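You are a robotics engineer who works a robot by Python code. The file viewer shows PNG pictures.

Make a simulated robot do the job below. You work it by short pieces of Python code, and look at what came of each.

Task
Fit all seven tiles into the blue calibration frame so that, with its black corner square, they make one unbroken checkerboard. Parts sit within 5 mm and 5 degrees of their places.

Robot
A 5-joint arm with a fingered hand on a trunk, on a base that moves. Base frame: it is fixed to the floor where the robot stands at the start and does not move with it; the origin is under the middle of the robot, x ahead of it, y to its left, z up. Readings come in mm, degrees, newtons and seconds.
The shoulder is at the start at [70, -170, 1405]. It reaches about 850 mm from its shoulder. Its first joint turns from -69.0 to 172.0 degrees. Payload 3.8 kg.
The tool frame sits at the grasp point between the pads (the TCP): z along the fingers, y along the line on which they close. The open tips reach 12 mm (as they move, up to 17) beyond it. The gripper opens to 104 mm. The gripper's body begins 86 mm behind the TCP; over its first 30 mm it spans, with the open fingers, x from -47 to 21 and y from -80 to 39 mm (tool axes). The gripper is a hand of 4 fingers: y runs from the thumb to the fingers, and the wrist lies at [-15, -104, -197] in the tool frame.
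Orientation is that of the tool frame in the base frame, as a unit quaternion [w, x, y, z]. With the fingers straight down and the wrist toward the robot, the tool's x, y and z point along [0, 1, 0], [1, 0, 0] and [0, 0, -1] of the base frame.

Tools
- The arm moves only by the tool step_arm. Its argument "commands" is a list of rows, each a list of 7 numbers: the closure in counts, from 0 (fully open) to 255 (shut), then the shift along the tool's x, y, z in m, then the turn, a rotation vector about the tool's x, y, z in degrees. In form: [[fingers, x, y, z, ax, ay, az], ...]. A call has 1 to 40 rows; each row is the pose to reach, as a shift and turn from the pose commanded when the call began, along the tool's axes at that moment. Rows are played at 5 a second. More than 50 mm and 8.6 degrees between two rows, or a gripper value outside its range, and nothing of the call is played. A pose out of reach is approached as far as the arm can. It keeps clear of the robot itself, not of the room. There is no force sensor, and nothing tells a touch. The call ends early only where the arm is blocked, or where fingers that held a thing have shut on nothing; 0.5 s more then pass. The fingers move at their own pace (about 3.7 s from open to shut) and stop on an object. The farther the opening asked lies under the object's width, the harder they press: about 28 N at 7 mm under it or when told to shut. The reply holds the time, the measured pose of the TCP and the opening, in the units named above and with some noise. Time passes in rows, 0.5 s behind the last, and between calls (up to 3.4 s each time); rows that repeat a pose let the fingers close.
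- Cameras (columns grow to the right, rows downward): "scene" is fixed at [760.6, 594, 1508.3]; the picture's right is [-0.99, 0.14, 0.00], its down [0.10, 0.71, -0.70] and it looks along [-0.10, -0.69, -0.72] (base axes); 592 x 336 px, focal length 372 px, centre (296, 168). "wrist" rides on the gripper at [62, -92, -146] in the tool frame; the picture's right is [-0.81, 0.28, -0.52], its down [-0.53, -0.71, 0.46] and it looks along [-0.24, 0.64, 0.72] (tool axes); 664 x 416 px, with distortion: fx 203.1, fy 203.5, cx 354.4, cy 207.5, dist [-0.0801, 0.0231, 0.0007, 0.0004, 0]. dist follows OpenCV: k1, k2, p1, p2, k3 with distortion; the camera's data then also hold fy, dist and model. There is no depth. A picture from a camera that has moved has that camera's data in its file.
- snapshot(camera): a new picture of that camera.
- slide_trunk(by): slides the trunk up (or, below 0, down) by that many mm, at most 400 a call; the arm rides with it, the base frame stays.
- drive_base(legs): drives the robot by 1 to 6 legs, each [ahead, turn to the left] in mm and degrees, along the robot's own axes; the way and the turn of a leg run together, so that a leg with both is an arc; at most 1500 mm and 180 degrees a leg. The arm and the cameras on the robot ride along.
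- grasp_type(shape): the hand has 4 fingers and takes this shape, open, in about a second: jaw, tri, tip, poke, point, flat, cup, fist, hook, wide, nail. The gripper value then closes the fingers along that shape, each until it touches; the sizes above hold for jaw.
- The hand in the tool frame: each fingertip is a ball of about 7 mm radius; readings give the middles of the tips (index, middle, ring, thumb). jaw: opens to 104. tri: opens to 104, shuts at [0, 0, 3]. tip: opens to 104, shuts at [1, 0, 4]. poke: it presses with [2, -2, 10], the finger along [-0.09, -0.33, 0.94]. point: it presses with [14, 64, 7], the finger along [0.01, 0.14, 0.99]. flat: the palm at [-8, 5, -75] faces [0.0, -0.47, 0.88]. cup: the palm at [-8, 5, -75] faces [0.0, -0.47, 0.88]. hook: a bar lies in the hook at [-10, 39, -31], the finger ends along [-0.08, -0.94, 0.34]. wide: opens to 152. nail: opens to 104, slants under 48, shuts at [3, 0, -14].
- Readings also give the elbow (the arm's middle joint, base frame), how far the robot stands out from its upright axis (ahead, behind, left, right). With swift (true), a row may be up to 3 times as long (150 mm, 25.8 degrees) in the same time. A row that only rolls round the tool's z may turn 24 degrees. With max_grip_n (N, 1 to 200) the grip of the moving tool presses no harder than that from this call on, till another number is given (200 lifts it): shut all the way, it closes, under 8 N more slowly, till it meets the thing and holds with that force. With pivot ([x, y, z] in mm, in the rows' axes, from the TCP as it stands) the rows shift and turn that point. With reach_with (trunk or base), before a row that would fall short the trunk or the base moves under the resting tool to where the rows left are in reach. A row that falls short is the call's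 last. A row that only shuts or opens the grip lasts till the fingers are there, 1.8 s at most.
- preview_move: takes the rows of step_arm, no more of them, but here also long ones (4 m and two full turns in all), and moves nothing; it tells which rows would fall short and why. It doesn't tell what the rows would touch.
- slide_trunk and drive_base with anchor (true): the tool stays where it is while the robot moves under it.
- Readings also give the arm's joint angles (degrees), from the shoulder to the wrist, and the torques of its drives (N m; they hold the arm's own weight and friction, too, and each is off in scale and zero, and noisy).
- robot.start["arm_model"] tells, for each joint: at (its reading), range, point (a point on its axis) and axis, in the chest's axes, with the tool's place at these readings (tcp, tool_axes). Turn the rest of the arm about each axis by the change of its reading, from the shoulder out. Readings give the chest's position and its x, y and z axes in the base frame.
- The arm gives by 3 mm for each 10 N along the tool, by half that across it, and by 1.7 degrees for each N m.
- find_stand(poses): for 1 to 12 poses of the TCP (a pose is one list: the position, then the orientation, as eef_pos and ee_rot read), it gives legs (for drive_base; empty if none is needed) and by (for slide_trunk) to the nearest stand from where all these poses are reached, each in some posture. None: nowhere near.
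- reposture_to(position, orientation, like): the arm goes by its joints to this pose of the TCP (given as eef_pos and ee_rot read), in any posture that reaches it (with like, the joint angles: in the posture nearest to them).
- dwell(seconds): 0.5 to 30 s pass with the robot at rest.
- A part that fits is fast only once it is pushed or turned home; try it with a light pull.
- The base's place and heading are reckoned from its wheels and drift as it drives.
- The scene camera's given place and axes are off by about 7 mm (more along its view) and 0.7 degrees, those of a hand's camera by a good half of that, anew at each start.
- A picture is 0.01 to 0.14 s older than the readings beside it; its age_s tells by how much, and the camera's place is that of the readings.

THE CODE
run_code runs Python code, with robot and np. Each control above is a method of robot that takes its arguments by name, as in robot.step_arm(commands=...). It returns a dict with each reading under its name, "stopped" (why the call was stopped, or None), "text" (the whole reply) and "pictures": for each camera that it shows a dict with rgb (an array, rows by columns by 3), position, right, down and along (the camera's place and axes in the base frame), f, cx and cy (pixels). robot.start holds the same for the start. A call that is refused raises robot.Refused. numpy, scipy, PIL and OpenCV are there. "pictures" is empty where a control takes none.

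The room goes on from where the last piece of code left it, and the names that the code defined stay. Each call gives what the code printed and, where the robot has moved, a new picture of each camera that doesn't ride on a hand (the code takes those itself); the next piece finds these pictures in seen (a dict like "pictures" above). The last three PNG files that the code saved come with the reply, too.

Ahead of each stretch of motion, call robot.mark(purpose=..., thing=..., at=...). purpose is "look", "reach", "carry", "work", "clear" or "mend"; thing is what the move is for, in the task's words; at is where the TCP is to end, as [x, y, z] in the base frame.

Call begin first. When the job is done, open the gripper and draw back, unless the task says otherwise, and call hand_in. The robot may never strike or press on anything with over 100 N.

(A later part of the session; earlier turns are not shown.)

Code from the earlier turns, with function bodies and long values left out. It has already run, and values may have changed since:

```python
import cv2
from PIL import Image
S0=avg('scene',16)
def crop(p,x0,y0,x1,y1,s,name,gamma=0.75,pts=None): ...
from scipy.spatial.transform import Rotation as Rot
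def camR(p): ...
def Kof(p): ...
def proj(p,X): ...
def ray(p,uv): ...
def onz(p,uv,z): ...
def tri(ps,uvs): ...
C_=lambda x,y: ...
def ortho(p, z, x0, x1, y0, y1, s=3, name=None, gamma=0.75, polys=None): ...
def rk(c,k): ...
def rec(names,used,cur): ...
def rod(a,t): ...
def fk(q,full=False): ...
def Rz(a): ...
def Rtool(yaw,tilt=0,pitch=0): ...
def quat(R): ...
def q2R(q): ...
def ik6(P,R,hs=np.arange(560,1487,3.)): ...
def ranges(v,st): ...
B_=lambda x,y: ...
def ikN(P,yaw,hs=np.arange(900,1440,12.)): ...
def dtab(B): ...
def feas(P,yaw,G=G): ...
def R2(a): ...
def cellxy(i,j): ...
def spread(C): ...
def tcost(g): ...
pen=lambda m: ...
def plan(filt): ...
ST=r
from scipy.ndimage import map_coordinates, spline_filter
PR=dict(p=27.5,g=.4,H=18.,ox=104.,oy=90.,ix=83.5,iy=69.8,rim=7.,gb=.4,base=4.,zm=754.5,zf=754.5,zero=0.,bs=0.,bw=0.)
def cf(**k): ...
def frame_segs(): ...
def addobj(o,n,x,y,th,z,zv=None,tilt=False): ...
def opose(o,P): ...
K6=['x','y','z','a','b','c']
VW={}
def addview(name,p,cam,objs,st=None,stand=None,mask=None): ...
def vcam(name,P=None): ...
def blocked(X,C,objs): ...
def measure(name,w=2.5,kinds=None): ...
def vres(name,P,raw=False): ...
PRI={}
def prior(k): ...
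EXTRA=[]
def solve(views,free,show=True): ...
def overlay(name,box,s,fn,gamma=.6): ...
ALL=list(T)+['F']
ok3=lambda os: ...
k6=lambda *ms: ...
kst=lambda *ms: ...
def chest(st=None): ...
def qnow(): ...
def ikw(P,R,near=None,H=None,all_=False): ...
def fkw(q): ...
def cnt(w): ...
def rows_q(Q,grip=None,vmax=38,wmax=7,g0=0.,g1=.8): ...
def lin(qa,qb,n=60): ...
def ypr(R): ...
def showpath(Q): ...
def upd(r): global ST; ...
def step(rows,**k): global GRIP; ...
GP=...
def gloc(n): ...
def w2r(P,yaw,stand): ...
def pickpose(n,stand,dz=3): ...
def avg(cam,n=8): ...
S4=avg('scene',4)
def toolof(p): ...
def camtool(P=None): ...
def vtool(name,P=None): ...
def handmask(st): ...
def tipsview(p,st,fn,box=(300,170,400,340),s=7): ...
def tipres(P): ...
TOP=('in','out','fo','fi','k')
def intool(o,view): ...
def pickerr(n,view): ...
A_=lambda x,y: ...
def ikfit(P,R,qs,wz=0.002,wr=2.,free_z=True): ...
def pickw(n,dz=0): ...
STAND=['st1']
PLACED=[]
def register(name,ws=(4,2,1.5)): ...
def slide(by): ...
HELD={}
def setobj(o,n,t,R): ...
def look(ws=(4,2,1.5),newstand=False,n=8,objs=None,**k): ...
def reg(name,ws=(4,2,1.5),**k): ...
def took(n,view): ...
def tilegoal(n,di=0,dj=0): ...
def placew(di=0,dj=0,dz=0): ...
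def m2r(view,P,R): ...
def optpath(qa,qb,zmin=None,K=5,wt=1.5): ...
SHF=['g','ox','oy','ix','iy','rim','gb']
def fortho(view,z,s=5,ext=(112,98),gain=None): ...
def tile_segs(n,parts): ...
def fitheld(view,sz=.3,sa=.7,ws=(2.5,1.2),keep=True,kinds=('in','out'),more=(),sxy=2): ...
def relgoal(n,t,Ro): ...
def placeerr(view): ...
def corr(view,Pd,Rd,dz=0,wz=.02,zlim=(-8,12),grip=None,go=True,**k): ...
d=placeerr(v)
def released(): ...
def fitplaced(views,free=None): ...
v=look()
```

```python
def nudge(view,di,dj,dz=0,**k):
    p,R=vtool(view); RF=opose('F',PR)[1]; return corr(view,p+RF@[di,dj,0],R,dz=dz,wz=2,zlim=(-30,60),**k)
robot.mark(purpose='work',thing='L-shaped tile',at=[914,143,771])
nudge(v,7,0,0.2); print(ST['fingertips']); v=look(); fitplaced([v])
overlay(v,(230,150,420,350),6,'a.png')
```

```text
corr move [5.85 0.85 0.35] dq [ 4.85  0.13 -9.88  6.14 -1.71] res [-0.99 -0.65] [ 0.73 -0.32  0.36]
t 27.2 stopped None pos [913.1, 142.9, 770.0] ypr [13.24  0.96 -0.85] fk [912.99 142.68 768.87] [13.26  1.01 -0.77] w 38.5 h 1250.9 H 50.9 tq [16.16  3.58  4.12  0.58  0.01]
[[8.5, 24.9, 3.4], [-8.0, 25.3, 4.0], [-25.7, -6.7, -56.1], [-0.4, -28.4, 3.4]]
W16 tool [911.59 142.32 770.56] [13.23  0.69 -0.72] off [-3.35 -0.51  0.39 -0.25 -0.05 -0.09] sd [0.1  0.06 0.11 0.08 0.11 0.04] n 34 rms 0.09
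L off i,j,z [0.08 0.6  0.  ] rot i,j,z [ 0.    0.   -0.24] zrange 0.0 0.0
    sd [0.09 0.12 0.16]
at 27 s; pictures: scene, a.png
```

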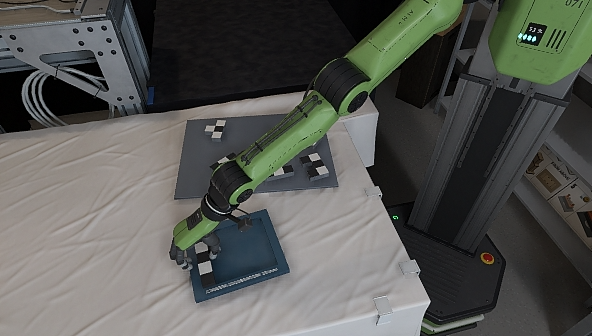

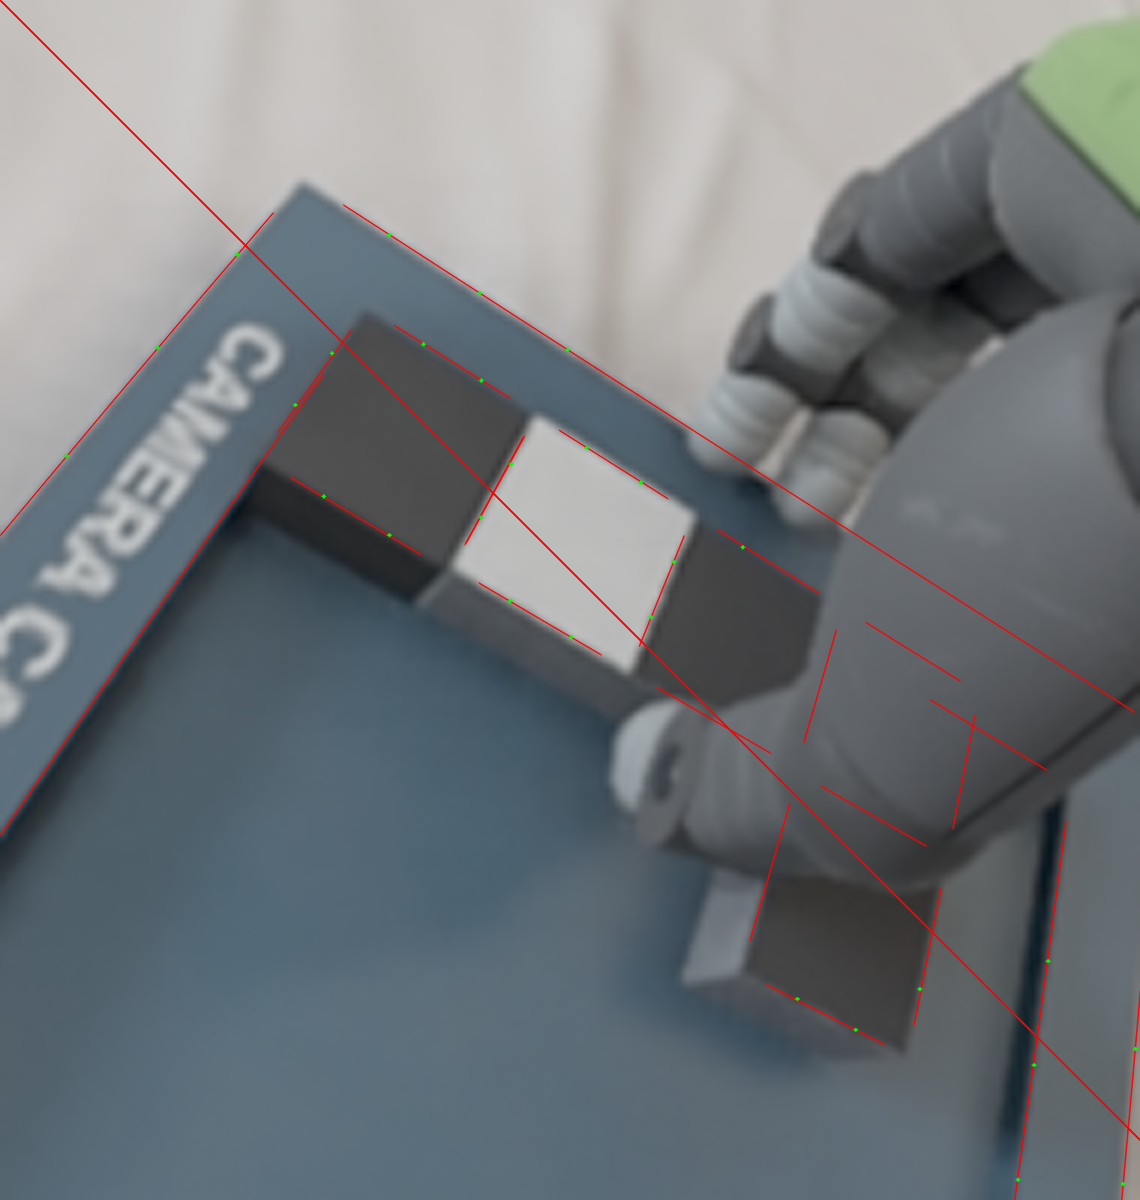

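```python
NS=[0]
def scenefit(free=('F',),fn='s.png',objs=None):
    NS[0]+=1;name='Sx%d'%NS[0]; addview(name,avg('scene',4),'s',objs or ['F']+PLACED)
    old=dict(PR);E=EXTRA[:];EXTRA[:]=[]
    for w in(2.5,1.2): measure(name,w,('fo',) if free==('F',) else TOP); sd=solve([name],ok3(free),False)
    print('scene change',{k:round(float(PR[k]-old[k]),2) for k in ok3(free)},len(VW[name]['obs']))
    overlay(name,(165,185,300,315),8,fn); PR.update(old);EXTRA[:]=E; return name
scenefit()
```

```text
scene change {'F.x': 0.39, 'F.y': -2.08, 'F.t': -0.14} 31
at 27 s; pictures: s.png
```

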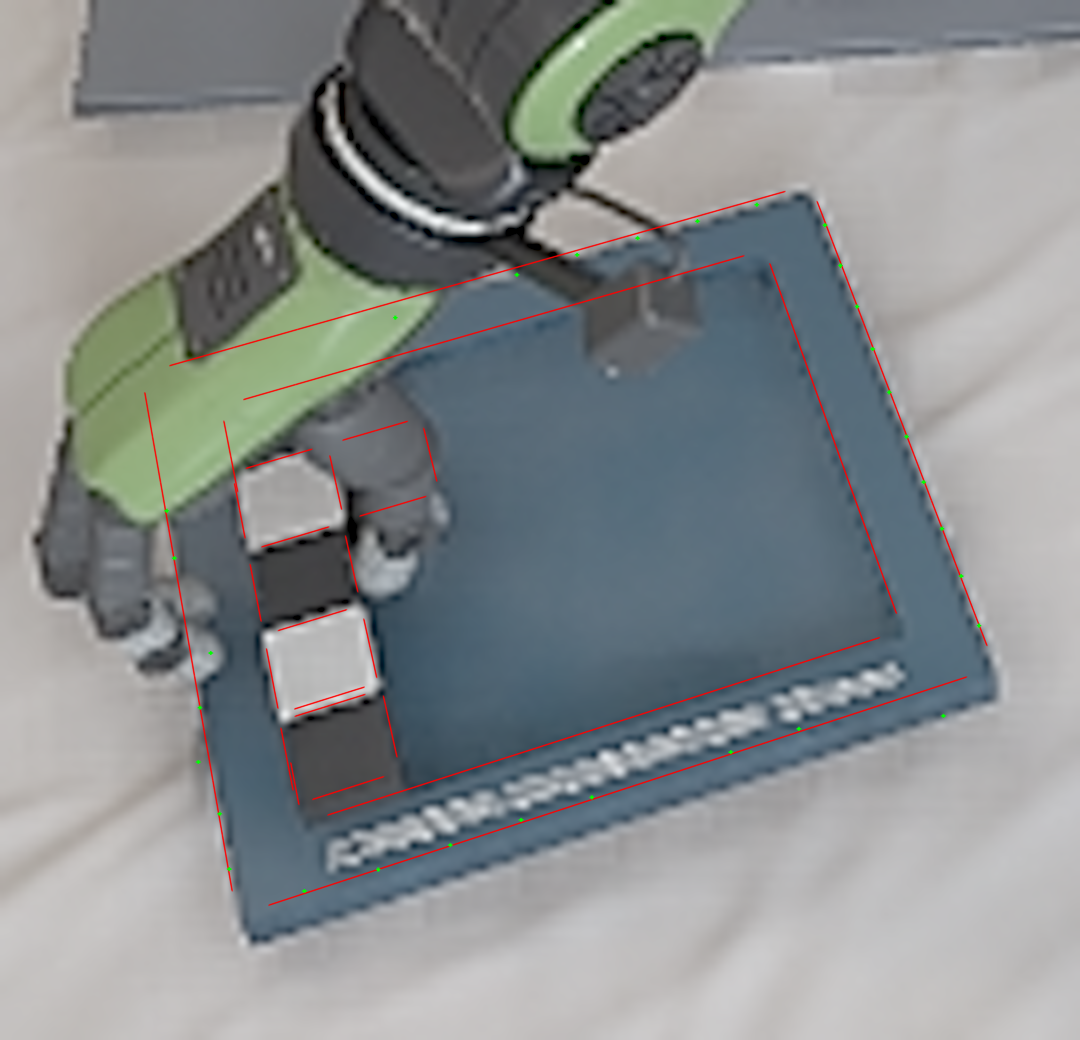

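```python
def frameshift(p=None):
    p=p or avg('scene',4); c=vcam('S0');t,R=opose('F',PR);out={}
    for nm,a,b,d,z in(('-i',(-104.7,-70),(-104.7,70),(1,0),6),('+i',(104.7,45),(104.7,80),(1,0),6),('+jL',(-90,90),(-20,90),(0,1),-7),('+jR',(20,90),(90,90),(0,1),-7),('-j',(-95,-90),(-75,-90),(0,1),6)):
        s=np.linspace(0,1,40)[:,None,None];o=np.arange(-9,9.01,.1);X=np.array(a)*(1-s)+np.array(b)*s+o[None,:,None]*np.array(d)
        uv=proj(c,np.c_[X.reshape(-1,2),np.full(X.size//2,z)]@R.T+t);e=[]
        for q in(S0,p):
            pr=map_coordinates(q['rgb'][...,0],[uv[:,1],uv[:,0]],order=3).reshape(40,-1).mean(0);g=np.abs(np.gradient(pr))**3;e.append((g*o).sum()/g.sum())
        out[nm]=round(float(e[1]-e[0]),2)
    print('frame shift',out)
frameshift(); frameshift(S4)
```

```text
frame shift {'-i': 0.02, '+i': 0.01, '+jL': -0.02, '+jR': -0.01, '-j': 0.02}
frame shift {'-i': 0.0, '+i': 0.0, '+jL': -0.01, '+jR': 0.0, '-j': 0.01}
at 27 s; pictures: none, as the robot has not moved
```

```python
def goarm(q,grip=None,zmin=None,show=True,**k):
    Q=optpath(qnow(),q,zmin,**k); rows=rows_q(Q,grip); pv=robot.preview_move(commands=rows)['text']
    zs=[fkw(a)[0][2] for a in Q]; tl=max(np.degrees(np.arccos(-fkw(a)[1][2,2])) for a in Q)
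    print('rows',len(rows),'zmin %.0f'%min(zs),'tilt %.0f'%tl,pv.split('\n')[0])
    assert pv.startswith('every') and min(zs)>798
    return step(rows)
Pd,Rd=pickw('V',-.5); q,h=ikw(*m2r('W14',Pd,Rd)) if 0 else ikw(*(lambda P,y:(P,Rtool(y)))(*w2r(Pd,ypr(Rd)[0],STAND[-1]))); print(q,h)
robot.mark(purpose='clear',thing='L-shaped tile',at=[913,143,910])
slide(h+42-ST['chest position'][2]); v=look(); fitplaced([v])
robot.mark(purpose='reach',thing='V-shaped tile',at=[float(x) for x in Pd])
goarm(q,cnt(72)); v=look(); pickerr('V',v); print(ST['fingertips'])
overlay(v,(200,100,500,380),4,'a.png')
```

```text
[-52.12  50.4   90.31  -1.74  51.84] 1355.1712136692254
t 29.4 stopped None pos [913.2, 142.4, 914.4] ypr [13.24  1.05 -0.77] fk [912.55 141.68 912.52] [13.4   1.01 -0.77] w 37.6 h 1395.8 H 50.9 tq [16.92  3.61  4.47  0.49  0.03]
W17 tool [913.48 142.35 914.18] [13.28  0.95 -0.78] off [-2.1  -1.3  -0.34 -0.04 -0.16 -0.07] sd [0.34 0.23 0.2  0.08 0.12 0.03] n 50 rms 0.08
L off i,j,z [0.13 0.58 0.  ] rot i,j,z [ 0.    0.   -0.17] zrange 0.0 0.0
    sd [0.11 0.13 0.13]
rows 17 zmin 807 tilt 4 every row is in reach
t 33.3 stopped None pos [591.3, -223.6, 809.8] ypr [49.51  0.33 -0.24] fk [ 591.76 -221.78  810.32] [49.5   0.3  -0.24] w 71.7 h 1398.6 H 50.9 tq [-3.36  5.44  1.32  0.4   0.04]
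W18 tool [ 593.08 -221.87  811.03] [49.38  0.17 -0.18] off [-0.92  0.28  0.26  0.   -0.07 -0.07] sd [0.13 0.08 0.2  0.03 0.03 0.02] n 106 rms 0.09
grip point (top) in tool [-1.29  0.51 43.75] yaw err -0.2113837538709049 tilt [ 0.17 -0.18]
[[7.5, 42.5, 3.9], [-7.7, 43.2, 4.7], [-25.7, -6.7, -56.1], [0.0, -44.2, 2.7]]
at 33 s; pictures: scene, a.png
```

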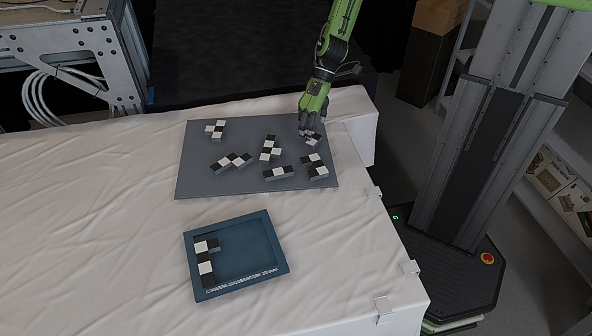

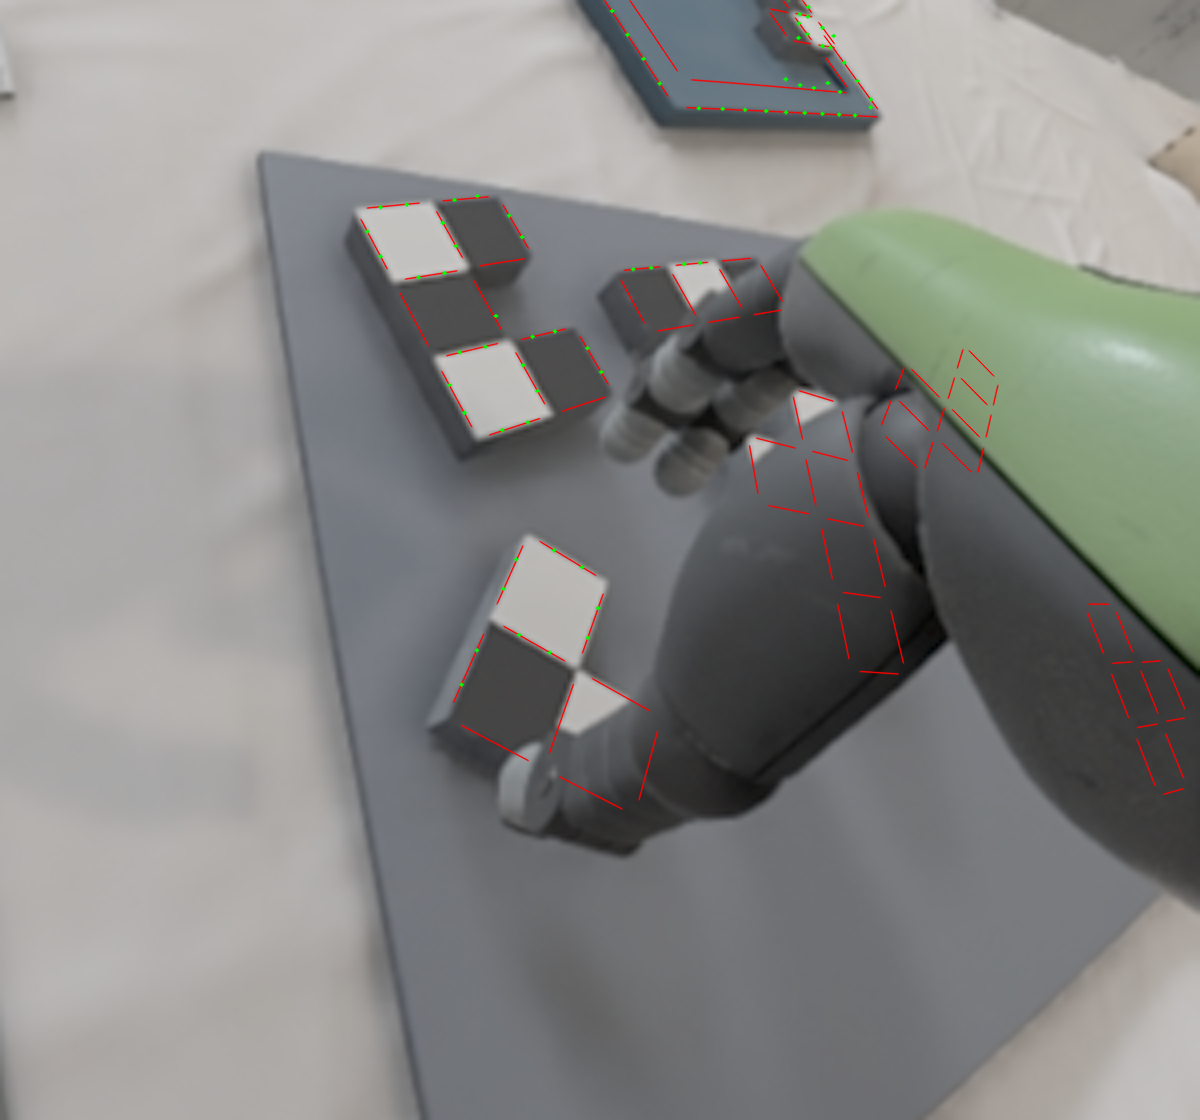

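```python
def pickerr(n,view):
    p,R=vtool(view);t,Ro=opose(n,PR);l,y=gloc(n); g=t+Ro@np.r_[l,PR['H']]; e=Rtool(ypr(R)[0]).T@(g-p)
    print('grip point (top) from tcp',e,'yaw err %.2f'%((PR[n+'.t']+y-ypr(R)[0]+180)%360-180),'tilt',ypr(R)[1:]); return e
def grab(n,v,F=9,deep=0.):
    e=pickerr(n,v); slide(-e[2]-deep); v=look(); pickerr(n,v)
    step([[255,0,0,0,0,0,0]],max_grip_n=F); print(ST['fingertips']); took(n,v); return look()
def headings(P,R,Hs):
    for H in Hs:
        print('  H',H,[(s[0].round(),round(s[1])) for s in ikw(P,R,H=H,all_=True)])
v=grab('V',v); overlay(v,(270,170,420,340),6,'a.png')
headings(*m2r(v,*placew()),np.arange(73,81))
```

```text
grip point (top) from tcp [-1.16  0.64 43.75] yaw err -0.21 tilt [ 0.17 -0.18]
t 34.4 stopped None pos [592.6, -222.7, 766.8] ypr [49.4   0.23 -0.28] fk [ 594.   -223.02  766.69] [49.45  0.22 -0.18] w 71.7 h 1354.4 H 50.9 tq [-2.64  4.83  1.06  0.44 -0.02]
W19 tool [ 593.33 -221.95  767.97] [49.28  0.14 -0.13] off [-0.3   2.41  0.87  0.07 -0.12 -0.01] sd [0.15 0.13 0.2  0.03 0.03 0.02] n 102 rms 0.13
grip point (top) from tcp [-0.91  0.54  0.68] yaw err -0.12 tilt [ 0.14 -0.13]
t 36.3 stopped None pos [592.7, -222.5, 766.6] ypr [49.4   0.23 -0.28] fk [ 593.55 -222.97  766.18] [49.38  0.3  -0.17] w 49.7 h 1354.3 H 50.9 tq [-3.12  5.31  1.16  0.3   0.01]
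[[7.5, 31.8, 4.1], [-8.8, 31.9, 3.9], [-24.2, -7.0, -61.1], [0.3, -33.8, 2.8]]
W20 tool [ 593.53 -221.8   767.75] [49.3   0.17 -0.15] off [-0.29  2.39  0.85  0.08 -0.11  0.  ] sd [0.2  0.21 0.28 0.03 0.03 0.02] n 98 rms 0.12
held V grip pt [-0.74 -0.46  0.72] rot(tool xyz) [ 0.21  0.03 -0.2 ] sd [0.29 0.18 0.3  0.3  0.69 0.66] n 11 rms 0.08
  H 73 []
  H 74 [(array([  33.,   37.,   50., -112.,  123.]), 1204)]
  H 75 [(array([  33.,   37.,   44., -106.,  124.]), 1233)]
  H 76 [(array([  34.,   36.,   38., -101.,  125.]), 1253)]
  H 77 [(array([ 35.,  37.,  33., -97., 126.]), 1268)]
  H 78 [(array([ 35.,  37.,  28., -94., 126.]), 1279)]
  H 79 [(array([ 36.,  37.,  24., -91., 126.]), 1287)]
  H 80 [(array([ 37.,  38.,  20., -88., 126.]), 1293)]
at 36 s; pictures: scene, a.png
```

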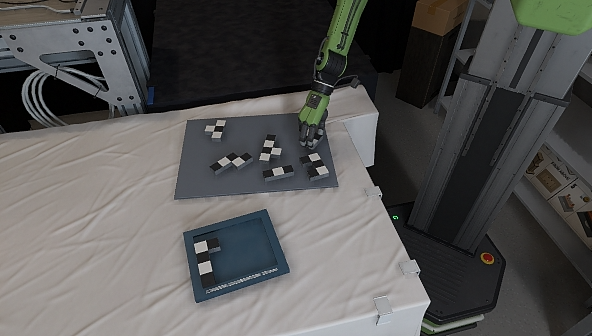

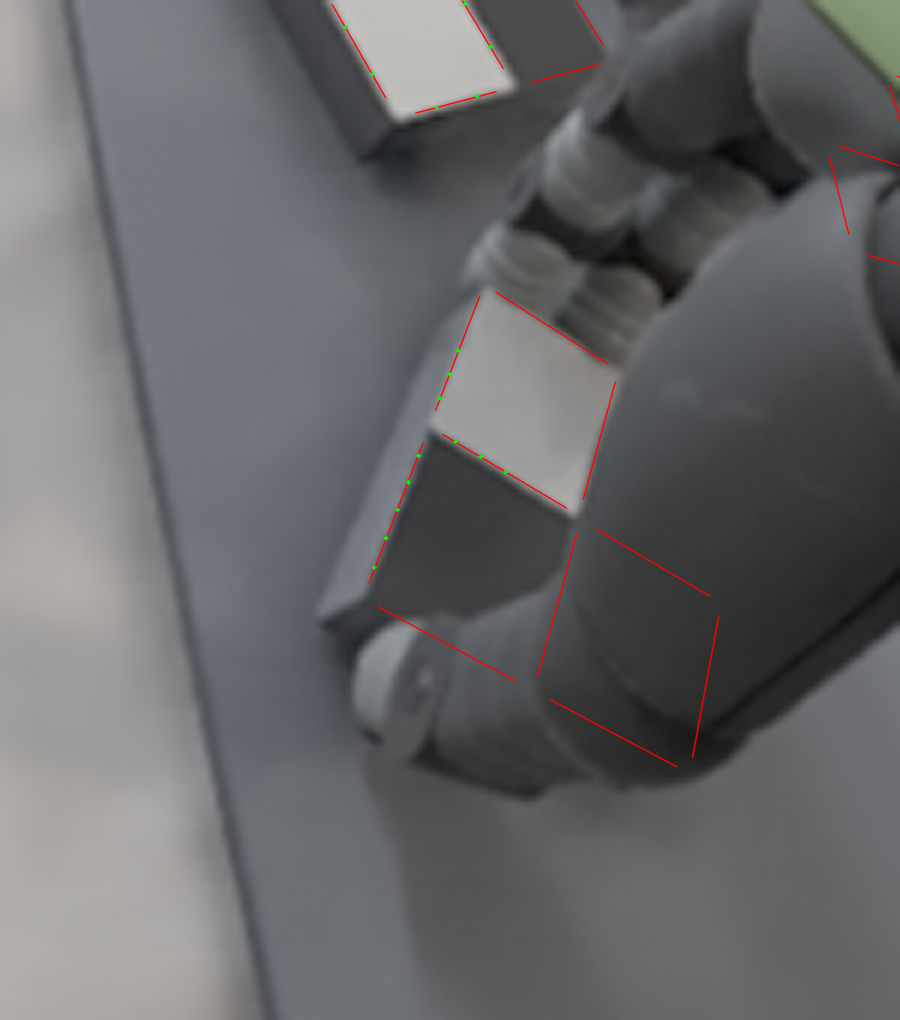

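```python
Pd,Rd=placew()
robot.mark(purpose='carry',thing='V-shaped tile',at=[float(x) for x in Pd])
t0=HELD['t'].copy(); slide(45); v=look(sz=.5,sa=1.5); print(ST['fingertips'])
overlay(v,(270,170,420,340),6,'a.png')
def turnto(H):
    return upd(robot.drive_base(legs=[[0,float(H-ST['robot x, y, heading'][2])]]))
if ST['grip_width']>46 and np.linalg.norm(HELD['t']-t0)<2:
    turnto(76.7); print(ST['robot x, y, heading'],ST['chest position']); v=look(ws=(8,5,3,1.5),newstand=True); overlay(v,(100,0,560,416),3,'b.png')
    print(ikw(*m2r(v,*placew(1,-1)),all_=True))
```

```text
t 37.5 stopped None pos [591.5, -223.5, 810.4] ypr [49.4   0.23 -0.28] fk [ 592.42 -223.74  812.  ] [49.45  0.25 -0.17] w 49.7 h 1400.2 H 50.9 tq [-3.01  5.81  1.59  0.35  0.03]
W21 tool [ 592.92 -222.28  812.68] [49.25  0.2  -0.1 ] off [-0.43  0.63  0.65 -0.07  0.07 -0.06] sd [0.19 0.19 0.36 0.04 0.04 0.02] n 97 rms 0.11
held V grip pt [-0.66 -0.51  0.75] rot(tool xyz) [ 0.31  0.23 -0.12] sd [0.47 0.34 0.49 0.52 1.4  1.18] n 11 rms 0.11
[[7.5, 31.8, 4.1], [-8.8, 31.9, 3.9], [-25.0, -5.2, -65.0], [0.3, -33.8, 2.8]]
t 39.3 stopped None pos [604.2, -6.2, 811.4] ypr [75.75  0.36 -0.07] fk [604.19  -7.21 811.92] [75.7   0.31 -0.19] w 49.7 h 1400.2 H 77.5 tq [-2.45  5.1   1.3   0.47  0.  ]
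[136.7, -87.6, 77.5] [135.9, -88.8, 1400.2]
W22 tool [606.16  -8.   812.39] [75.33  0.24 -0.13] off [ 0.56 -2.18  0.43  0.05  0.06 -0.37] sd [0.1  0.15 0.35 0.16 0.08 0.03] n 31 rms 0.10
held V grip pt [-0.76 -0.56  0.74] rot(tool xyz) [0.26 0.16 0.27] sd [0.27 0.2  0.3  0.3  0.69 0.65] n 11 rms 0.06
[(array([ 34.46,  36.81,  33.07, -97.46, 125.13]), np.float64(1268.0270364480239), array([ 248.2 , -372.65, 1060.66]))]
at 39 s; pictures: scene, a.png, b.png
```

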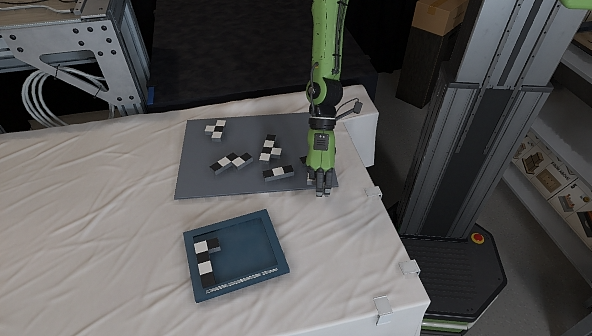

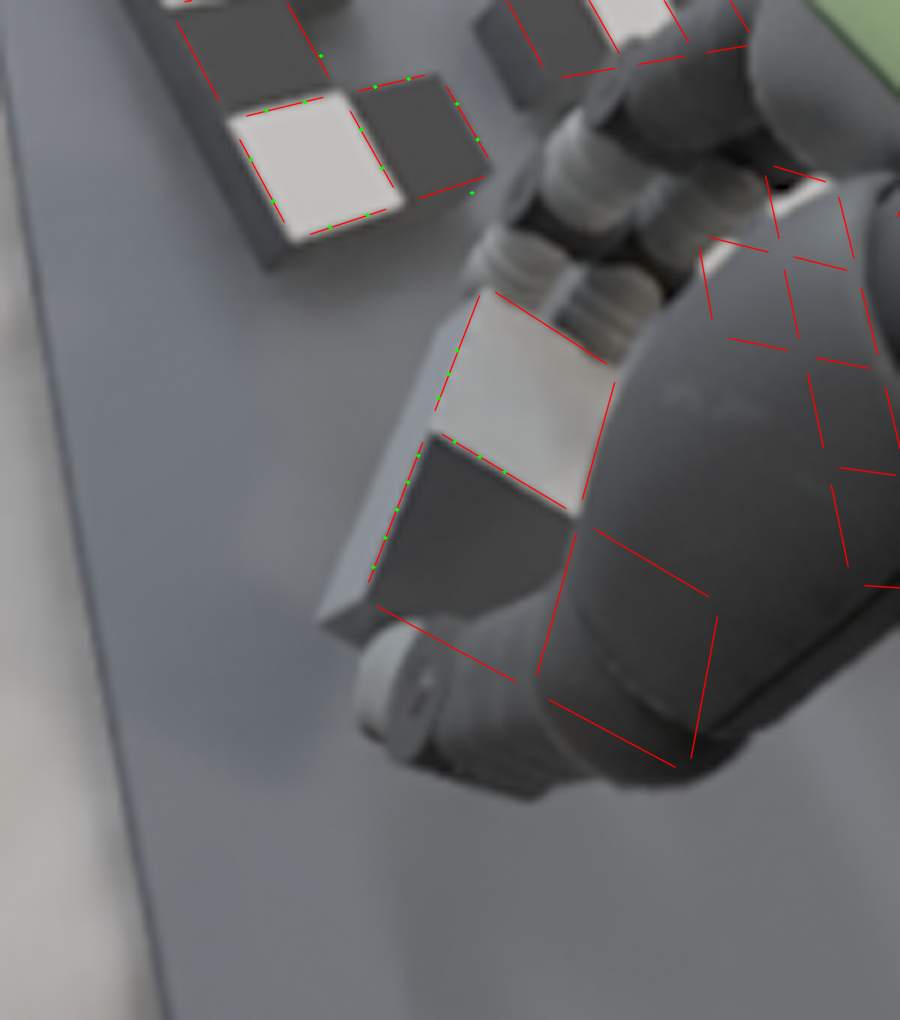

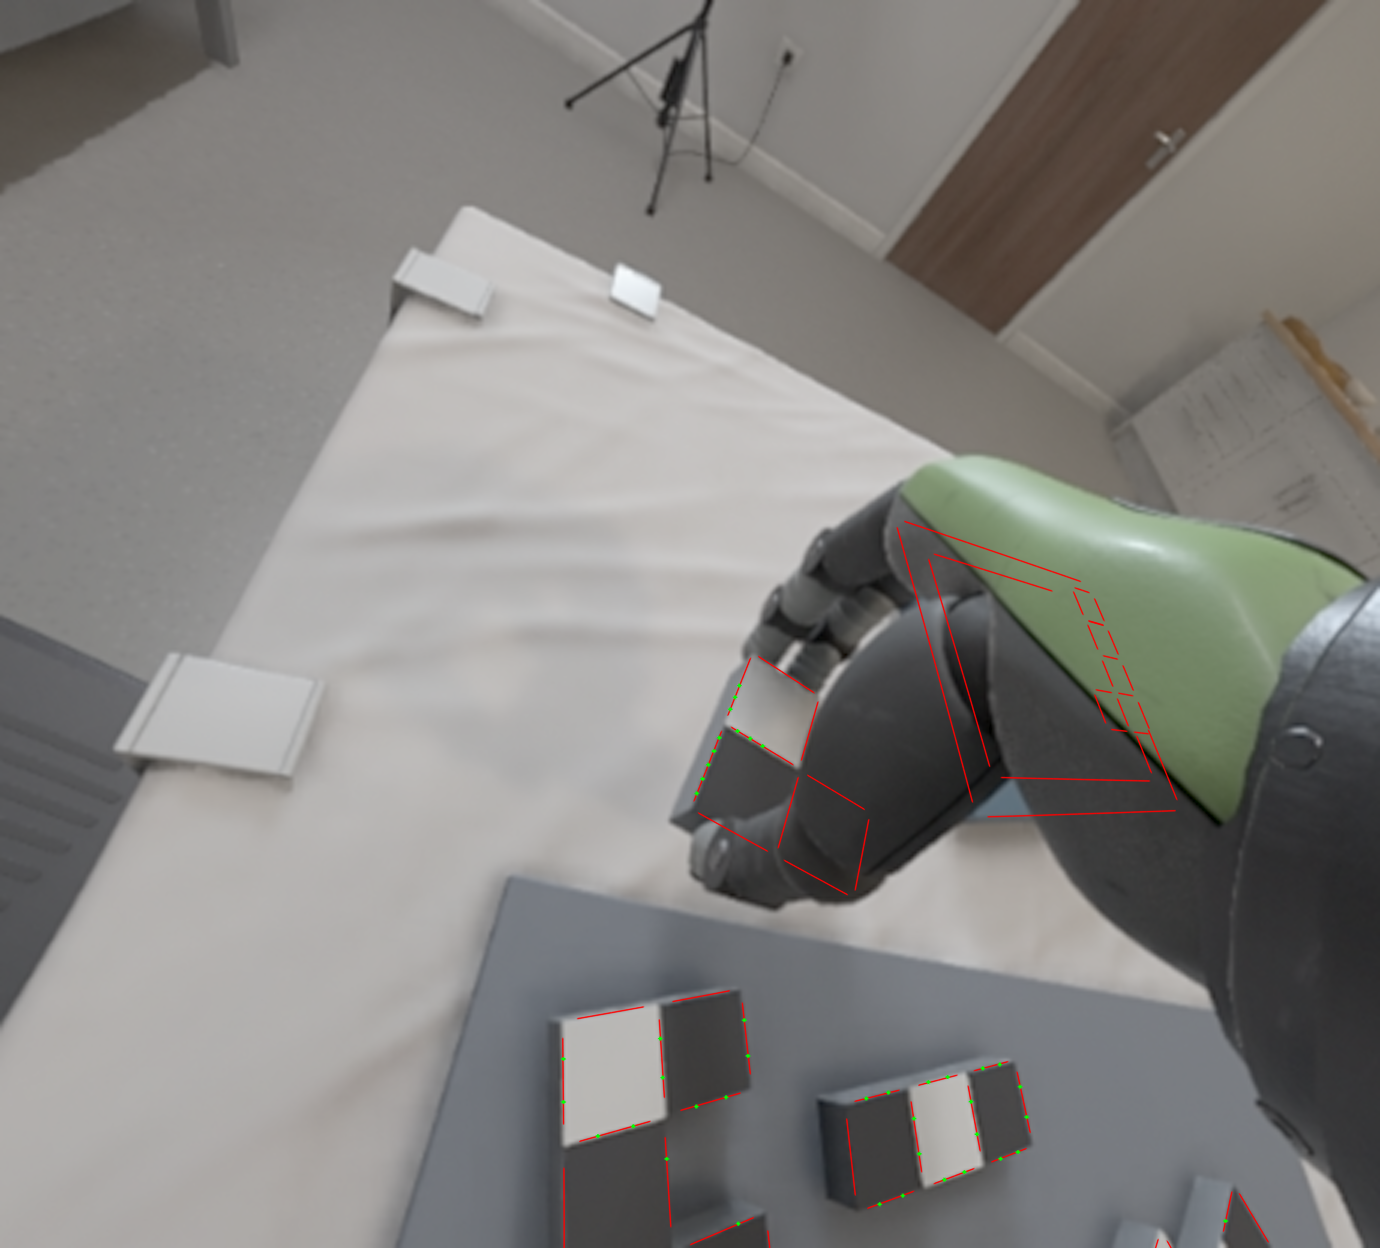

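```python
def handmask(st):
    m=np.zeros((416,664),np.uint8)
    cv2.fillPoly(m,[np.array([(664,150),(540,170),(470,160),(425,147),(394,156),(390,200),(380,218),(372,232),(366,256),(440,275),(500,335),(515,416),(664,416)])],1)
    tips=proj(camtool(),np.array(st['fingertips'])); a=np.clip((st['grip_width']-46)/56,-1,1)
    ch=[[(tips[0],7),(tips[0]+[12,-20],10),((378+2*a,183),13),((398,172),14)],[(tips[1],7),(tips[1]+[14,-18],12),((398,198),13)],
        [(tips[3]-[1,1],9),((347-8*a,286+20*a),14),((381-17*a,279+6*a),23),((402-5*max(a,0),247),32)]]
    for c in ch:
        for (p0,r0),(p1,r1) in zip(c[:-1],c[1:]):
            for s in np.linspace(0,1,12):
                q=np.array(p0)*(1-s)+np.array(p1)*s; cv2.circle(m,(int(round(q[0])),int(round(q[1]))),int(r0*(1-s)+r1*s+1),1,-1)
    return m
q,h=ikw(*m2r(v,*placew(2,-2))); goarm(q); v=look(ws=(8,5,3,1.5)); d=placeerr(v); vA=v
slide(-(d[2]-22)); v=look(ws=(8,5,3,1.5)); d=placeerr(v)
overlay(vA,(150,100,500,400),4,'a.png');overlay(v,(150,80,500,380),4,'b.png')
```

```text
rows 24 zmin 812 tilt 1 every row is in reach
t 44.6 stopped None pos [790.1, 155.6, 903.6] ypr [-77.03  -0.25  -0.2 ] fk [788.7  154.87 902.63] [-77.14  -0.35  -0.41] w 49.8 h 1400.2 H 77.4 tq [10.6   7.57  3.31 -0.32  0.  ]
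W23 tool [790.67 152.51 902.99] [-77.61  -0.48  -0.36] off [-0.91 -4.52  0.28 -0.14  0.19 -0.41] sd [0.26 0.07 0.17 0.02 0.08 0.02] n 99 rms 0.11
held V grip pt [-0.53 -0.64  0.74] rot(tool xyz) [0.27 0.17 0.89] sd [0.21 0.23 0.3  0.27 0.66 0.56] n 13 rms 0.05
V off i,j,z [  0.45  -2.14 132.82] rot i,j,z [-0.1   0.31 -0.73] zrange 132.8 132.9
t 46.4 stopped None pos [789.4, 155.7, 792.9] ypr [-77.03  -0.28  -0.43] fk [788.44 156.86 790.95] [-77.01  -0.37  -0.43] w 49.3 h 1288.6 H 77.4 tq [11.44  7.21  2.9  -0.18  0.01]
W24 tool [790.61 151.72 792.74] [-77.5   -0.37  -0.38] off [-0.69 -4.08 -0.39 -0.08  0.06 -0.4 ] sd [0.06 0.04 0.1  0.01 0.04 0.02] n 121 rms 0.13
held V grip pt [-1.19 -0.67  0.77] rot(tool xyz) [ 0.39  0.4  -0.44] sd [0.23 0.24 0.3  0.3  0.67 0.61] n 12 rms 0.08
V off i,j,z [-0.46 -3.07 22.51] rot i,j,z [ 0.01 -0.03  0.71] zrange 22.5 22.5
at 46 s; pictures: scene, a.png, b.png
```

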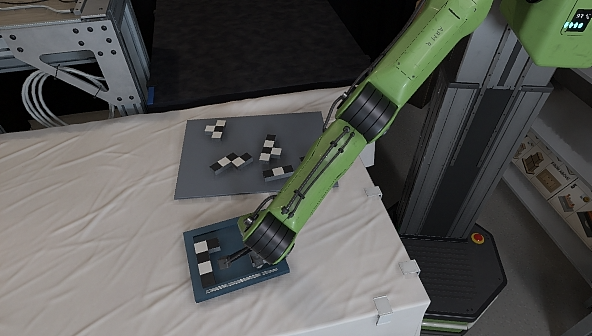

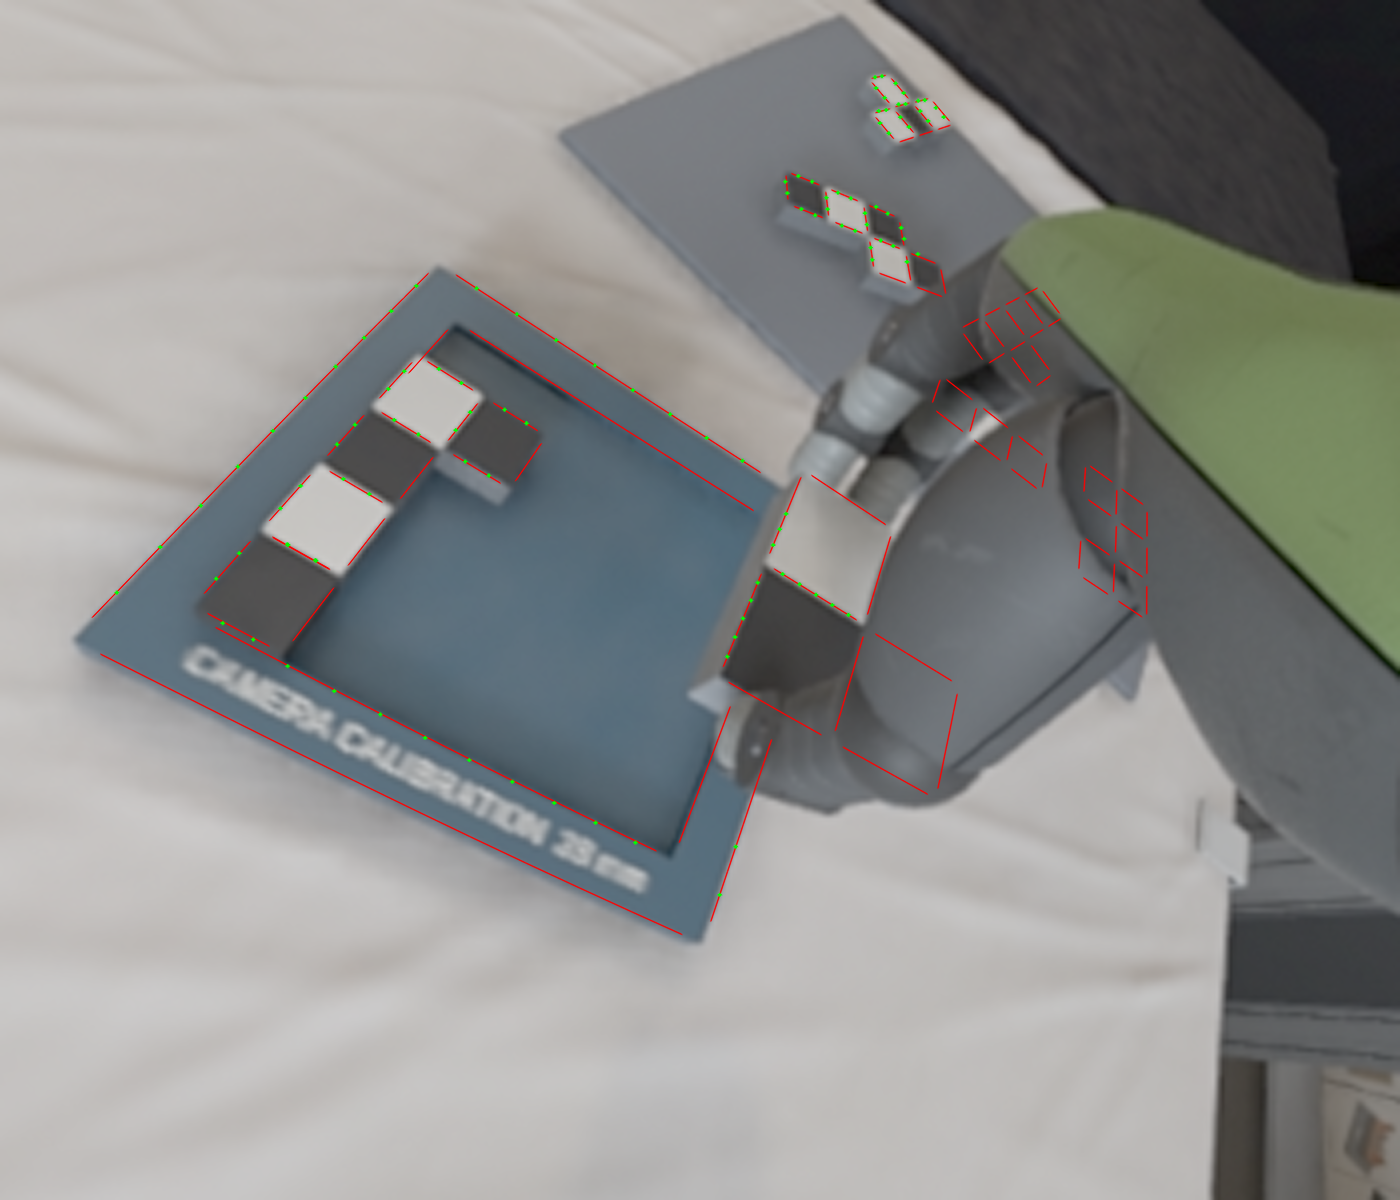

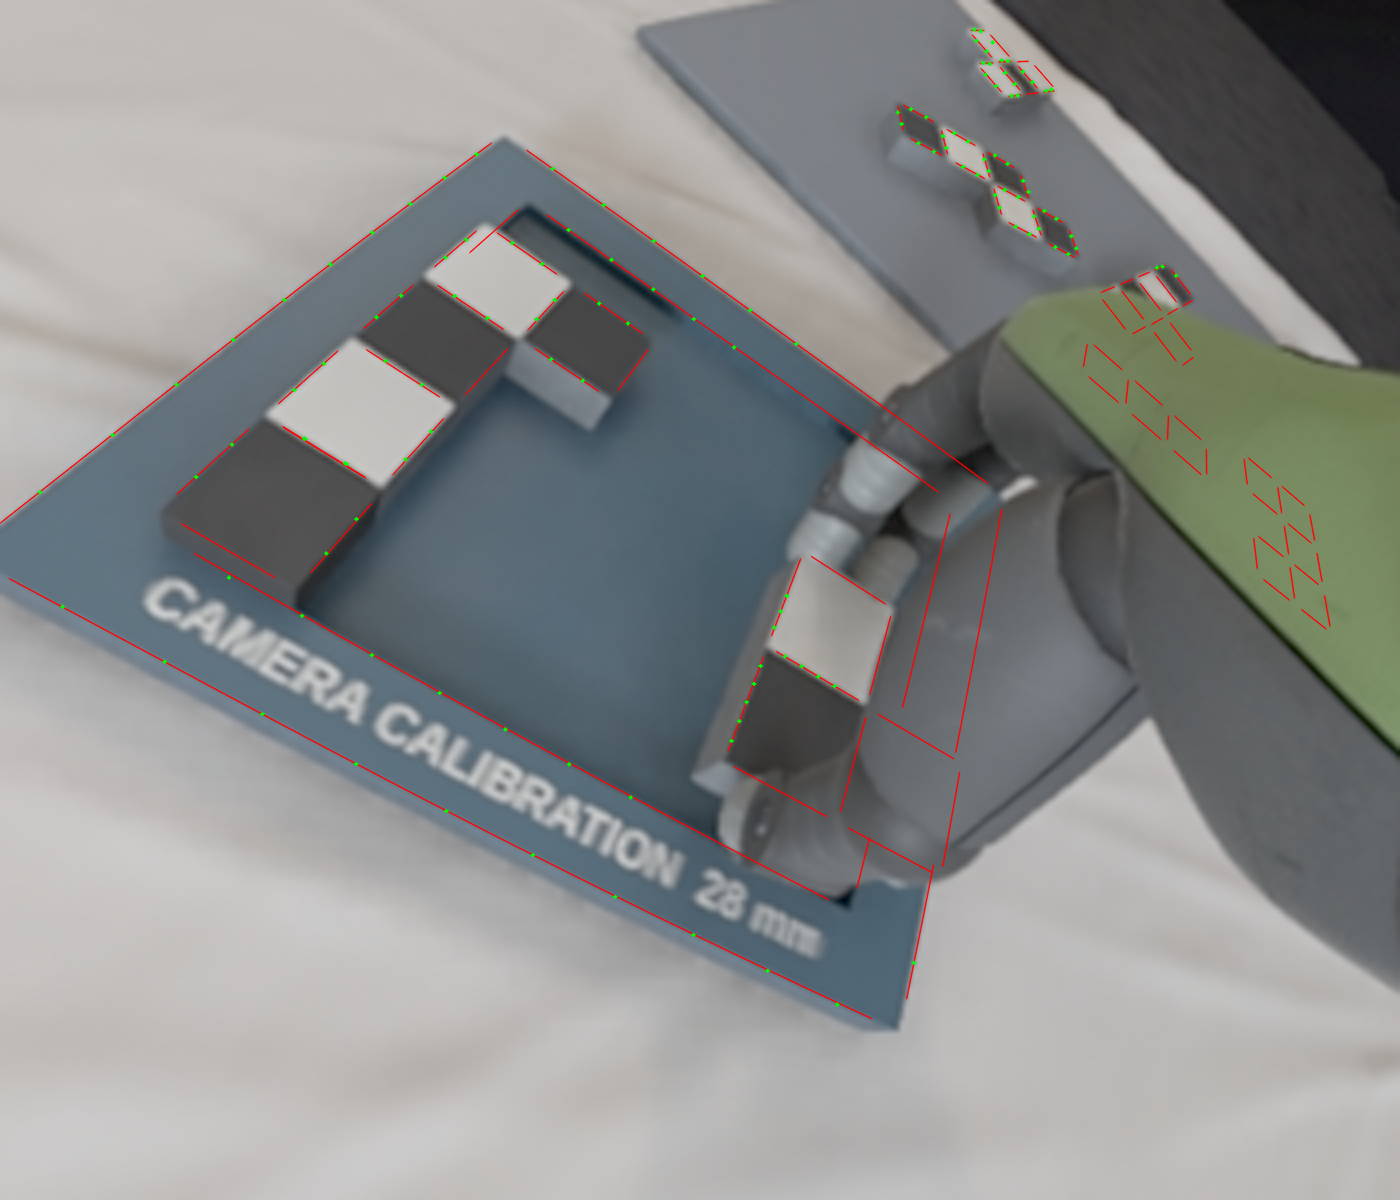

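```python
for k in ok3(PLACED): PRI.pop(k,None)
vs=['S0','W0','W2','W3','W4','W7','W10','W11','W17','W18','W23','W24']
for n in vs[3:]:
    for k in K6: PRI[n+'.'+k]=(0,1 if k in'xyz' else .15)
    V=VW[n]; V['grp']={o:g for o,g in V['grp'].items() if o[0]!='h'}
solve(vs,ok3(ALL+PLACED)+['zm','zf']+kst('st1','st2')+k6('ms')+SHF+['bs','bw']+k6('mw',*vs[1:]))
relgoal('L',*opose('pL',PR))
for n in('W11','W17','W23','W24'):
    g=VW[n]['grp']['F'];r=vres(n,PR,True)['F']
    print(n,{(k,tuple(int(x) for x in d[:2])):round(float(np.median(r[(g['kind']==k)&(g['d']==d).all(1)])),2) for k,d in zip(g['kind'].tolist(),g['d'])})
ims=[]
for n in('W20','W22','W23','W24'):
    im=cv2.resize(VW[n]['p']['rgb'][210:290,315:380],None,fx=6,fy=6,interpolation=cv2.INTER_CUBIC); ims.append((255*(np.clip(im,0,255)/255)**.6).astype(np.uint8))
Image.fromarray(np.hstack(ims)).save('a.png')
```

```text
U.x=605.34(0.80) U.y=-145.44(0.69) U.t=13.58(0.12) I.x=685.53(0.85) I.y=-108.47(0.79) I.t=9.63(0.18) V.x=585.30(0.73) V.y=-232.20(0.67) V.t=-40.64(0.13) Y.x=721.88(0.73) Y.y=-246.03(0.83) Y.t=-16.49(0.12) N.x=798.99(0.80) N.y=-172.73(0.94) N.t=36.56(0.13) L.x=720.40(0.70) L.y=-307.40(0.82) L.t=-25.85(0.14) T.x=877.36(0.72) T.y=-308.55(1.06) T.t=-11.61(0.19) F.x=838.34(1.18) F.y=124.59(1.01) F.t=12.35(0.11) pL.x=900.95(1.25) pL.y=167.30(1.11) pL.t=282.20(0.12) zm=750.96(0.86) zf=753.14(0.86) st1.x=1.08(0.76) st1.y=0.77(0.98) st1.c=0.10(0.08) st2.x=-0.08(1.38) st2.y=-0.81(1.51) st2.c=-0.10(0.11) ms.x=9.64(2.15) ms.y=4.08(0.96) ms.z=-3.24(1.07) ms.a=-0.12(0.04) ms.b=-0.67(0.08) ms.c=-0.25(0.08) g=0.51(0.02) ox=104.82(0.06) oy=90.00(0.06) ix=84.35(0.06) iy=70.35(0.06) rim=5.88(0.07) gb=-0.02(0.04) bs=0.07(0.01) bw=-0.03(0.01) mw.x=1.28(0.45) mw.y=0.57(0.51) mw.z=2.85(0.94) mw.a=0.17(0.06) mw.b=-0.08(0.06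) mw.c=-0.17(0.07)
{'S0': (205, 0.08), 'W0': (177, 0.06), 'W2': (118, 0.08), 'W3': (151, 0.08), 'W4': (143, 0.06), 'W7': (152, 0.09), 'W10': (48, 0.07), 'W11': (53, 0.06), 'W17': (50, 0.09), 'W18': (106, 0.1), 'W23': (112, 0.08), 'W24': (133, 0.1)}
L off i,j,z [0.2  0.34 0.  ] rot i,j,z [ 0.    0.   -0.16] zrange 0.0 0.0
W11 {('fo', (1, 0)): -0.03, ('k', (1, 0)): 0.12, ('fo', (0, 1)): 0.01, ('k', (0, 1)): -0.09, ('k', (-1, 0)): 0.06, ('fi', (0, -1)): 0.05, ('fo', (0, -1)): -0.01}
W17 {('fo', (1, 0)): -0.0, ('k', (1, 0)): -0.03, ('fo', (0, 1)): 0.01, ('k', (0, 1)): -0.2, ('k', (-1, 0)): 0.26, ('fo', (0, -1)): -0.05, ('k', (0, -1)): -0.16}
W23 {('fo', (1, 0)): 0.02, ('k', (1, 0)): -0.1, ('fi', (0, 1)): -0.05, ('k', (0, 1)): -0.3, ('fo', (-1, 0)): -0.01, ('fo', (0, -1)): 0.0, ('k', (0, -1)): -0.14}
W24 {('fo', (1, 0)): -0.0, ('k', (1, 0)): 0.14, ('fo', (0, 1)): -0.04, ('fi', (0, 1)): -0.01, ('fo', (-1, 0)): -0.16, ('k', (-1, 0)): 0.33, ('fo', (0, -1)): 0.0, ('fi', (0, -1)): 0.02, ('k', (0, -1)): -0.22}
at 46 s; pictures: a.png
```

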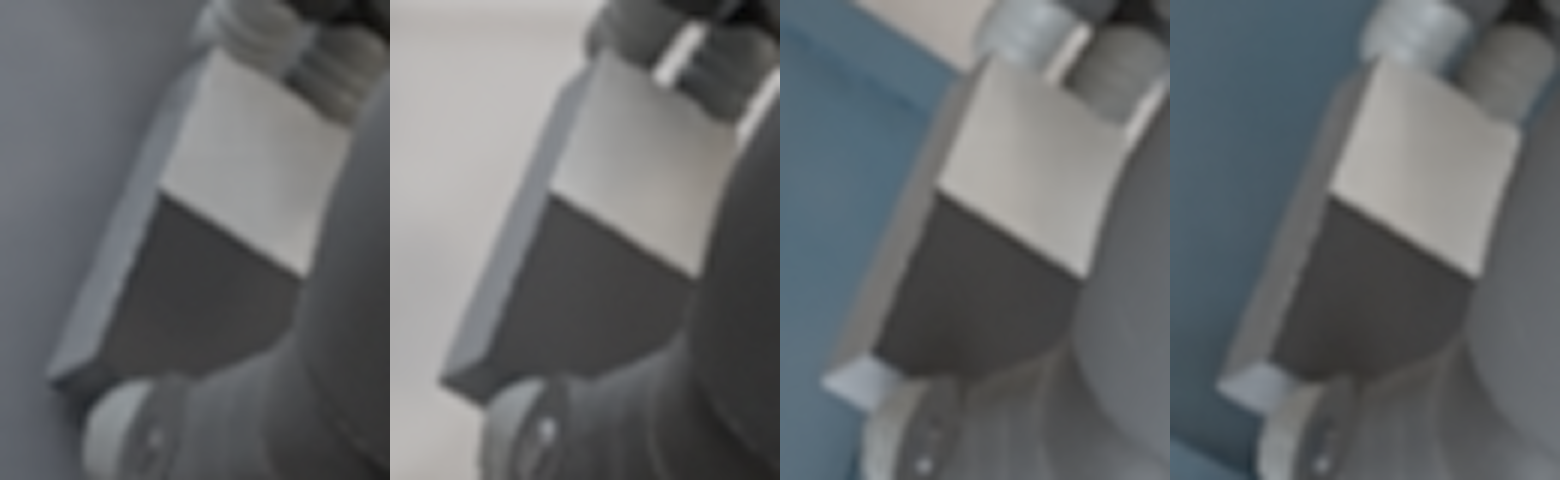

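```python
reg(v,(1.5,)); placeerr(v)
corr(v,*placew(1.2,-1.2),zlim=(-10,4)); v=look(); d=placeerr(v)
if d[0]>-.2 and d[1]<.2:
    slide(-(d[2]-2)); v=look(); d=placeerr(v)
overlay(v,(230,150,420,350),6,'a.png')
```

```text
W24 tool [789.84 153.45 792.7 ] [-77.34  -0.3   -0.32] off [ 0.25  0.3  -0.43 -0.01 -0.   -0.2 ] sd [0.06 0.04 0.11 0.02 0.04 0.02] n 120 rms 0.10
held V grip pt [-1.35 -0.67  0.79] rot(tool xyz) [ 0.46  0.54 -0.42] sd [0.23 0.24 0.3  0.3  0.67 0.61] n 12 rms 0.08
V off i,j,z [-0.55 -2.85 22.75] rot i,j,z [ 0.14 -0.24  0.73] zrange 22.7 22.8
corr move [1.21 1.72 4.03] dq [ 0.99  0.18 -0.86 -0.27  0.04] res [-0.16 -0.18] [ 0.33 -0.01  0.03]
t 47.0 stopped None pos [790.9, 157.5, 797.0] ypr [-77.71  -0.25  -0.2 ] fk [790.27 159.43 795.53] [-77.78  -0.34  -0.18] w 49.3 h 1288.6 H 77.4 tq [11.67  7.59  2.92 -0.39  0.06]
W25 tool [791.19 155.9  796.92] [-78.1   -0.35  -0.1 ] off [ 0.52 -1.18 -0.05 -0.11 -0.04 -0.21] sd [0.06 0.04 0.11 0.02 0.04 0.02] n 126 rms 0.10
held V grip pt [-0.8  -0.51  0.8 ] rot(tool xyz) [0.53 0.67 0.6 ] sd [0.21 0.22 0.3  0.28 0.66 0.56] n 13 rms 0.03
V off i,j,z [ 2.02 -0.52 26.97] rot i,j,z [ 0.42 -0.32 -1.05] zrange 26.9 27.1
t 48.0 stopped None pos [790.8, 158.7, 771.4] ypr [-77.71  -0.24  -0.09] fk [789.85 158.04 771.98] [-77.88  -0.27  -0.17] w 49.3 h 1263.2 H 77.4 tq [11.71  6.99  3.03 -0.19  0.02]
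W26 tool [791.6  156.15 773.06] [-78.09  -0.33  -0.05] off [ 1.16 -0.35 -0.33 -0.03 -0.11 -0.32] sd [0.05 0.04 0.09 0.01 0.03 0.01] n 134 rms 0.07
held V grip pt [-0.88 -0.5   0.82] rot(tool xyz) [0.61 0.82 0.44] sd [0.21 0.22 0.3  0.29 0.66 0.56] n 13 rms 0.05
V off i,j,z [ 2.43 -0.37  3.07] rot i,j,z [ 0.55 -0.49 -0.88] zrange 3.0 3.2
at 48 s; pictures: scene, a.png
```

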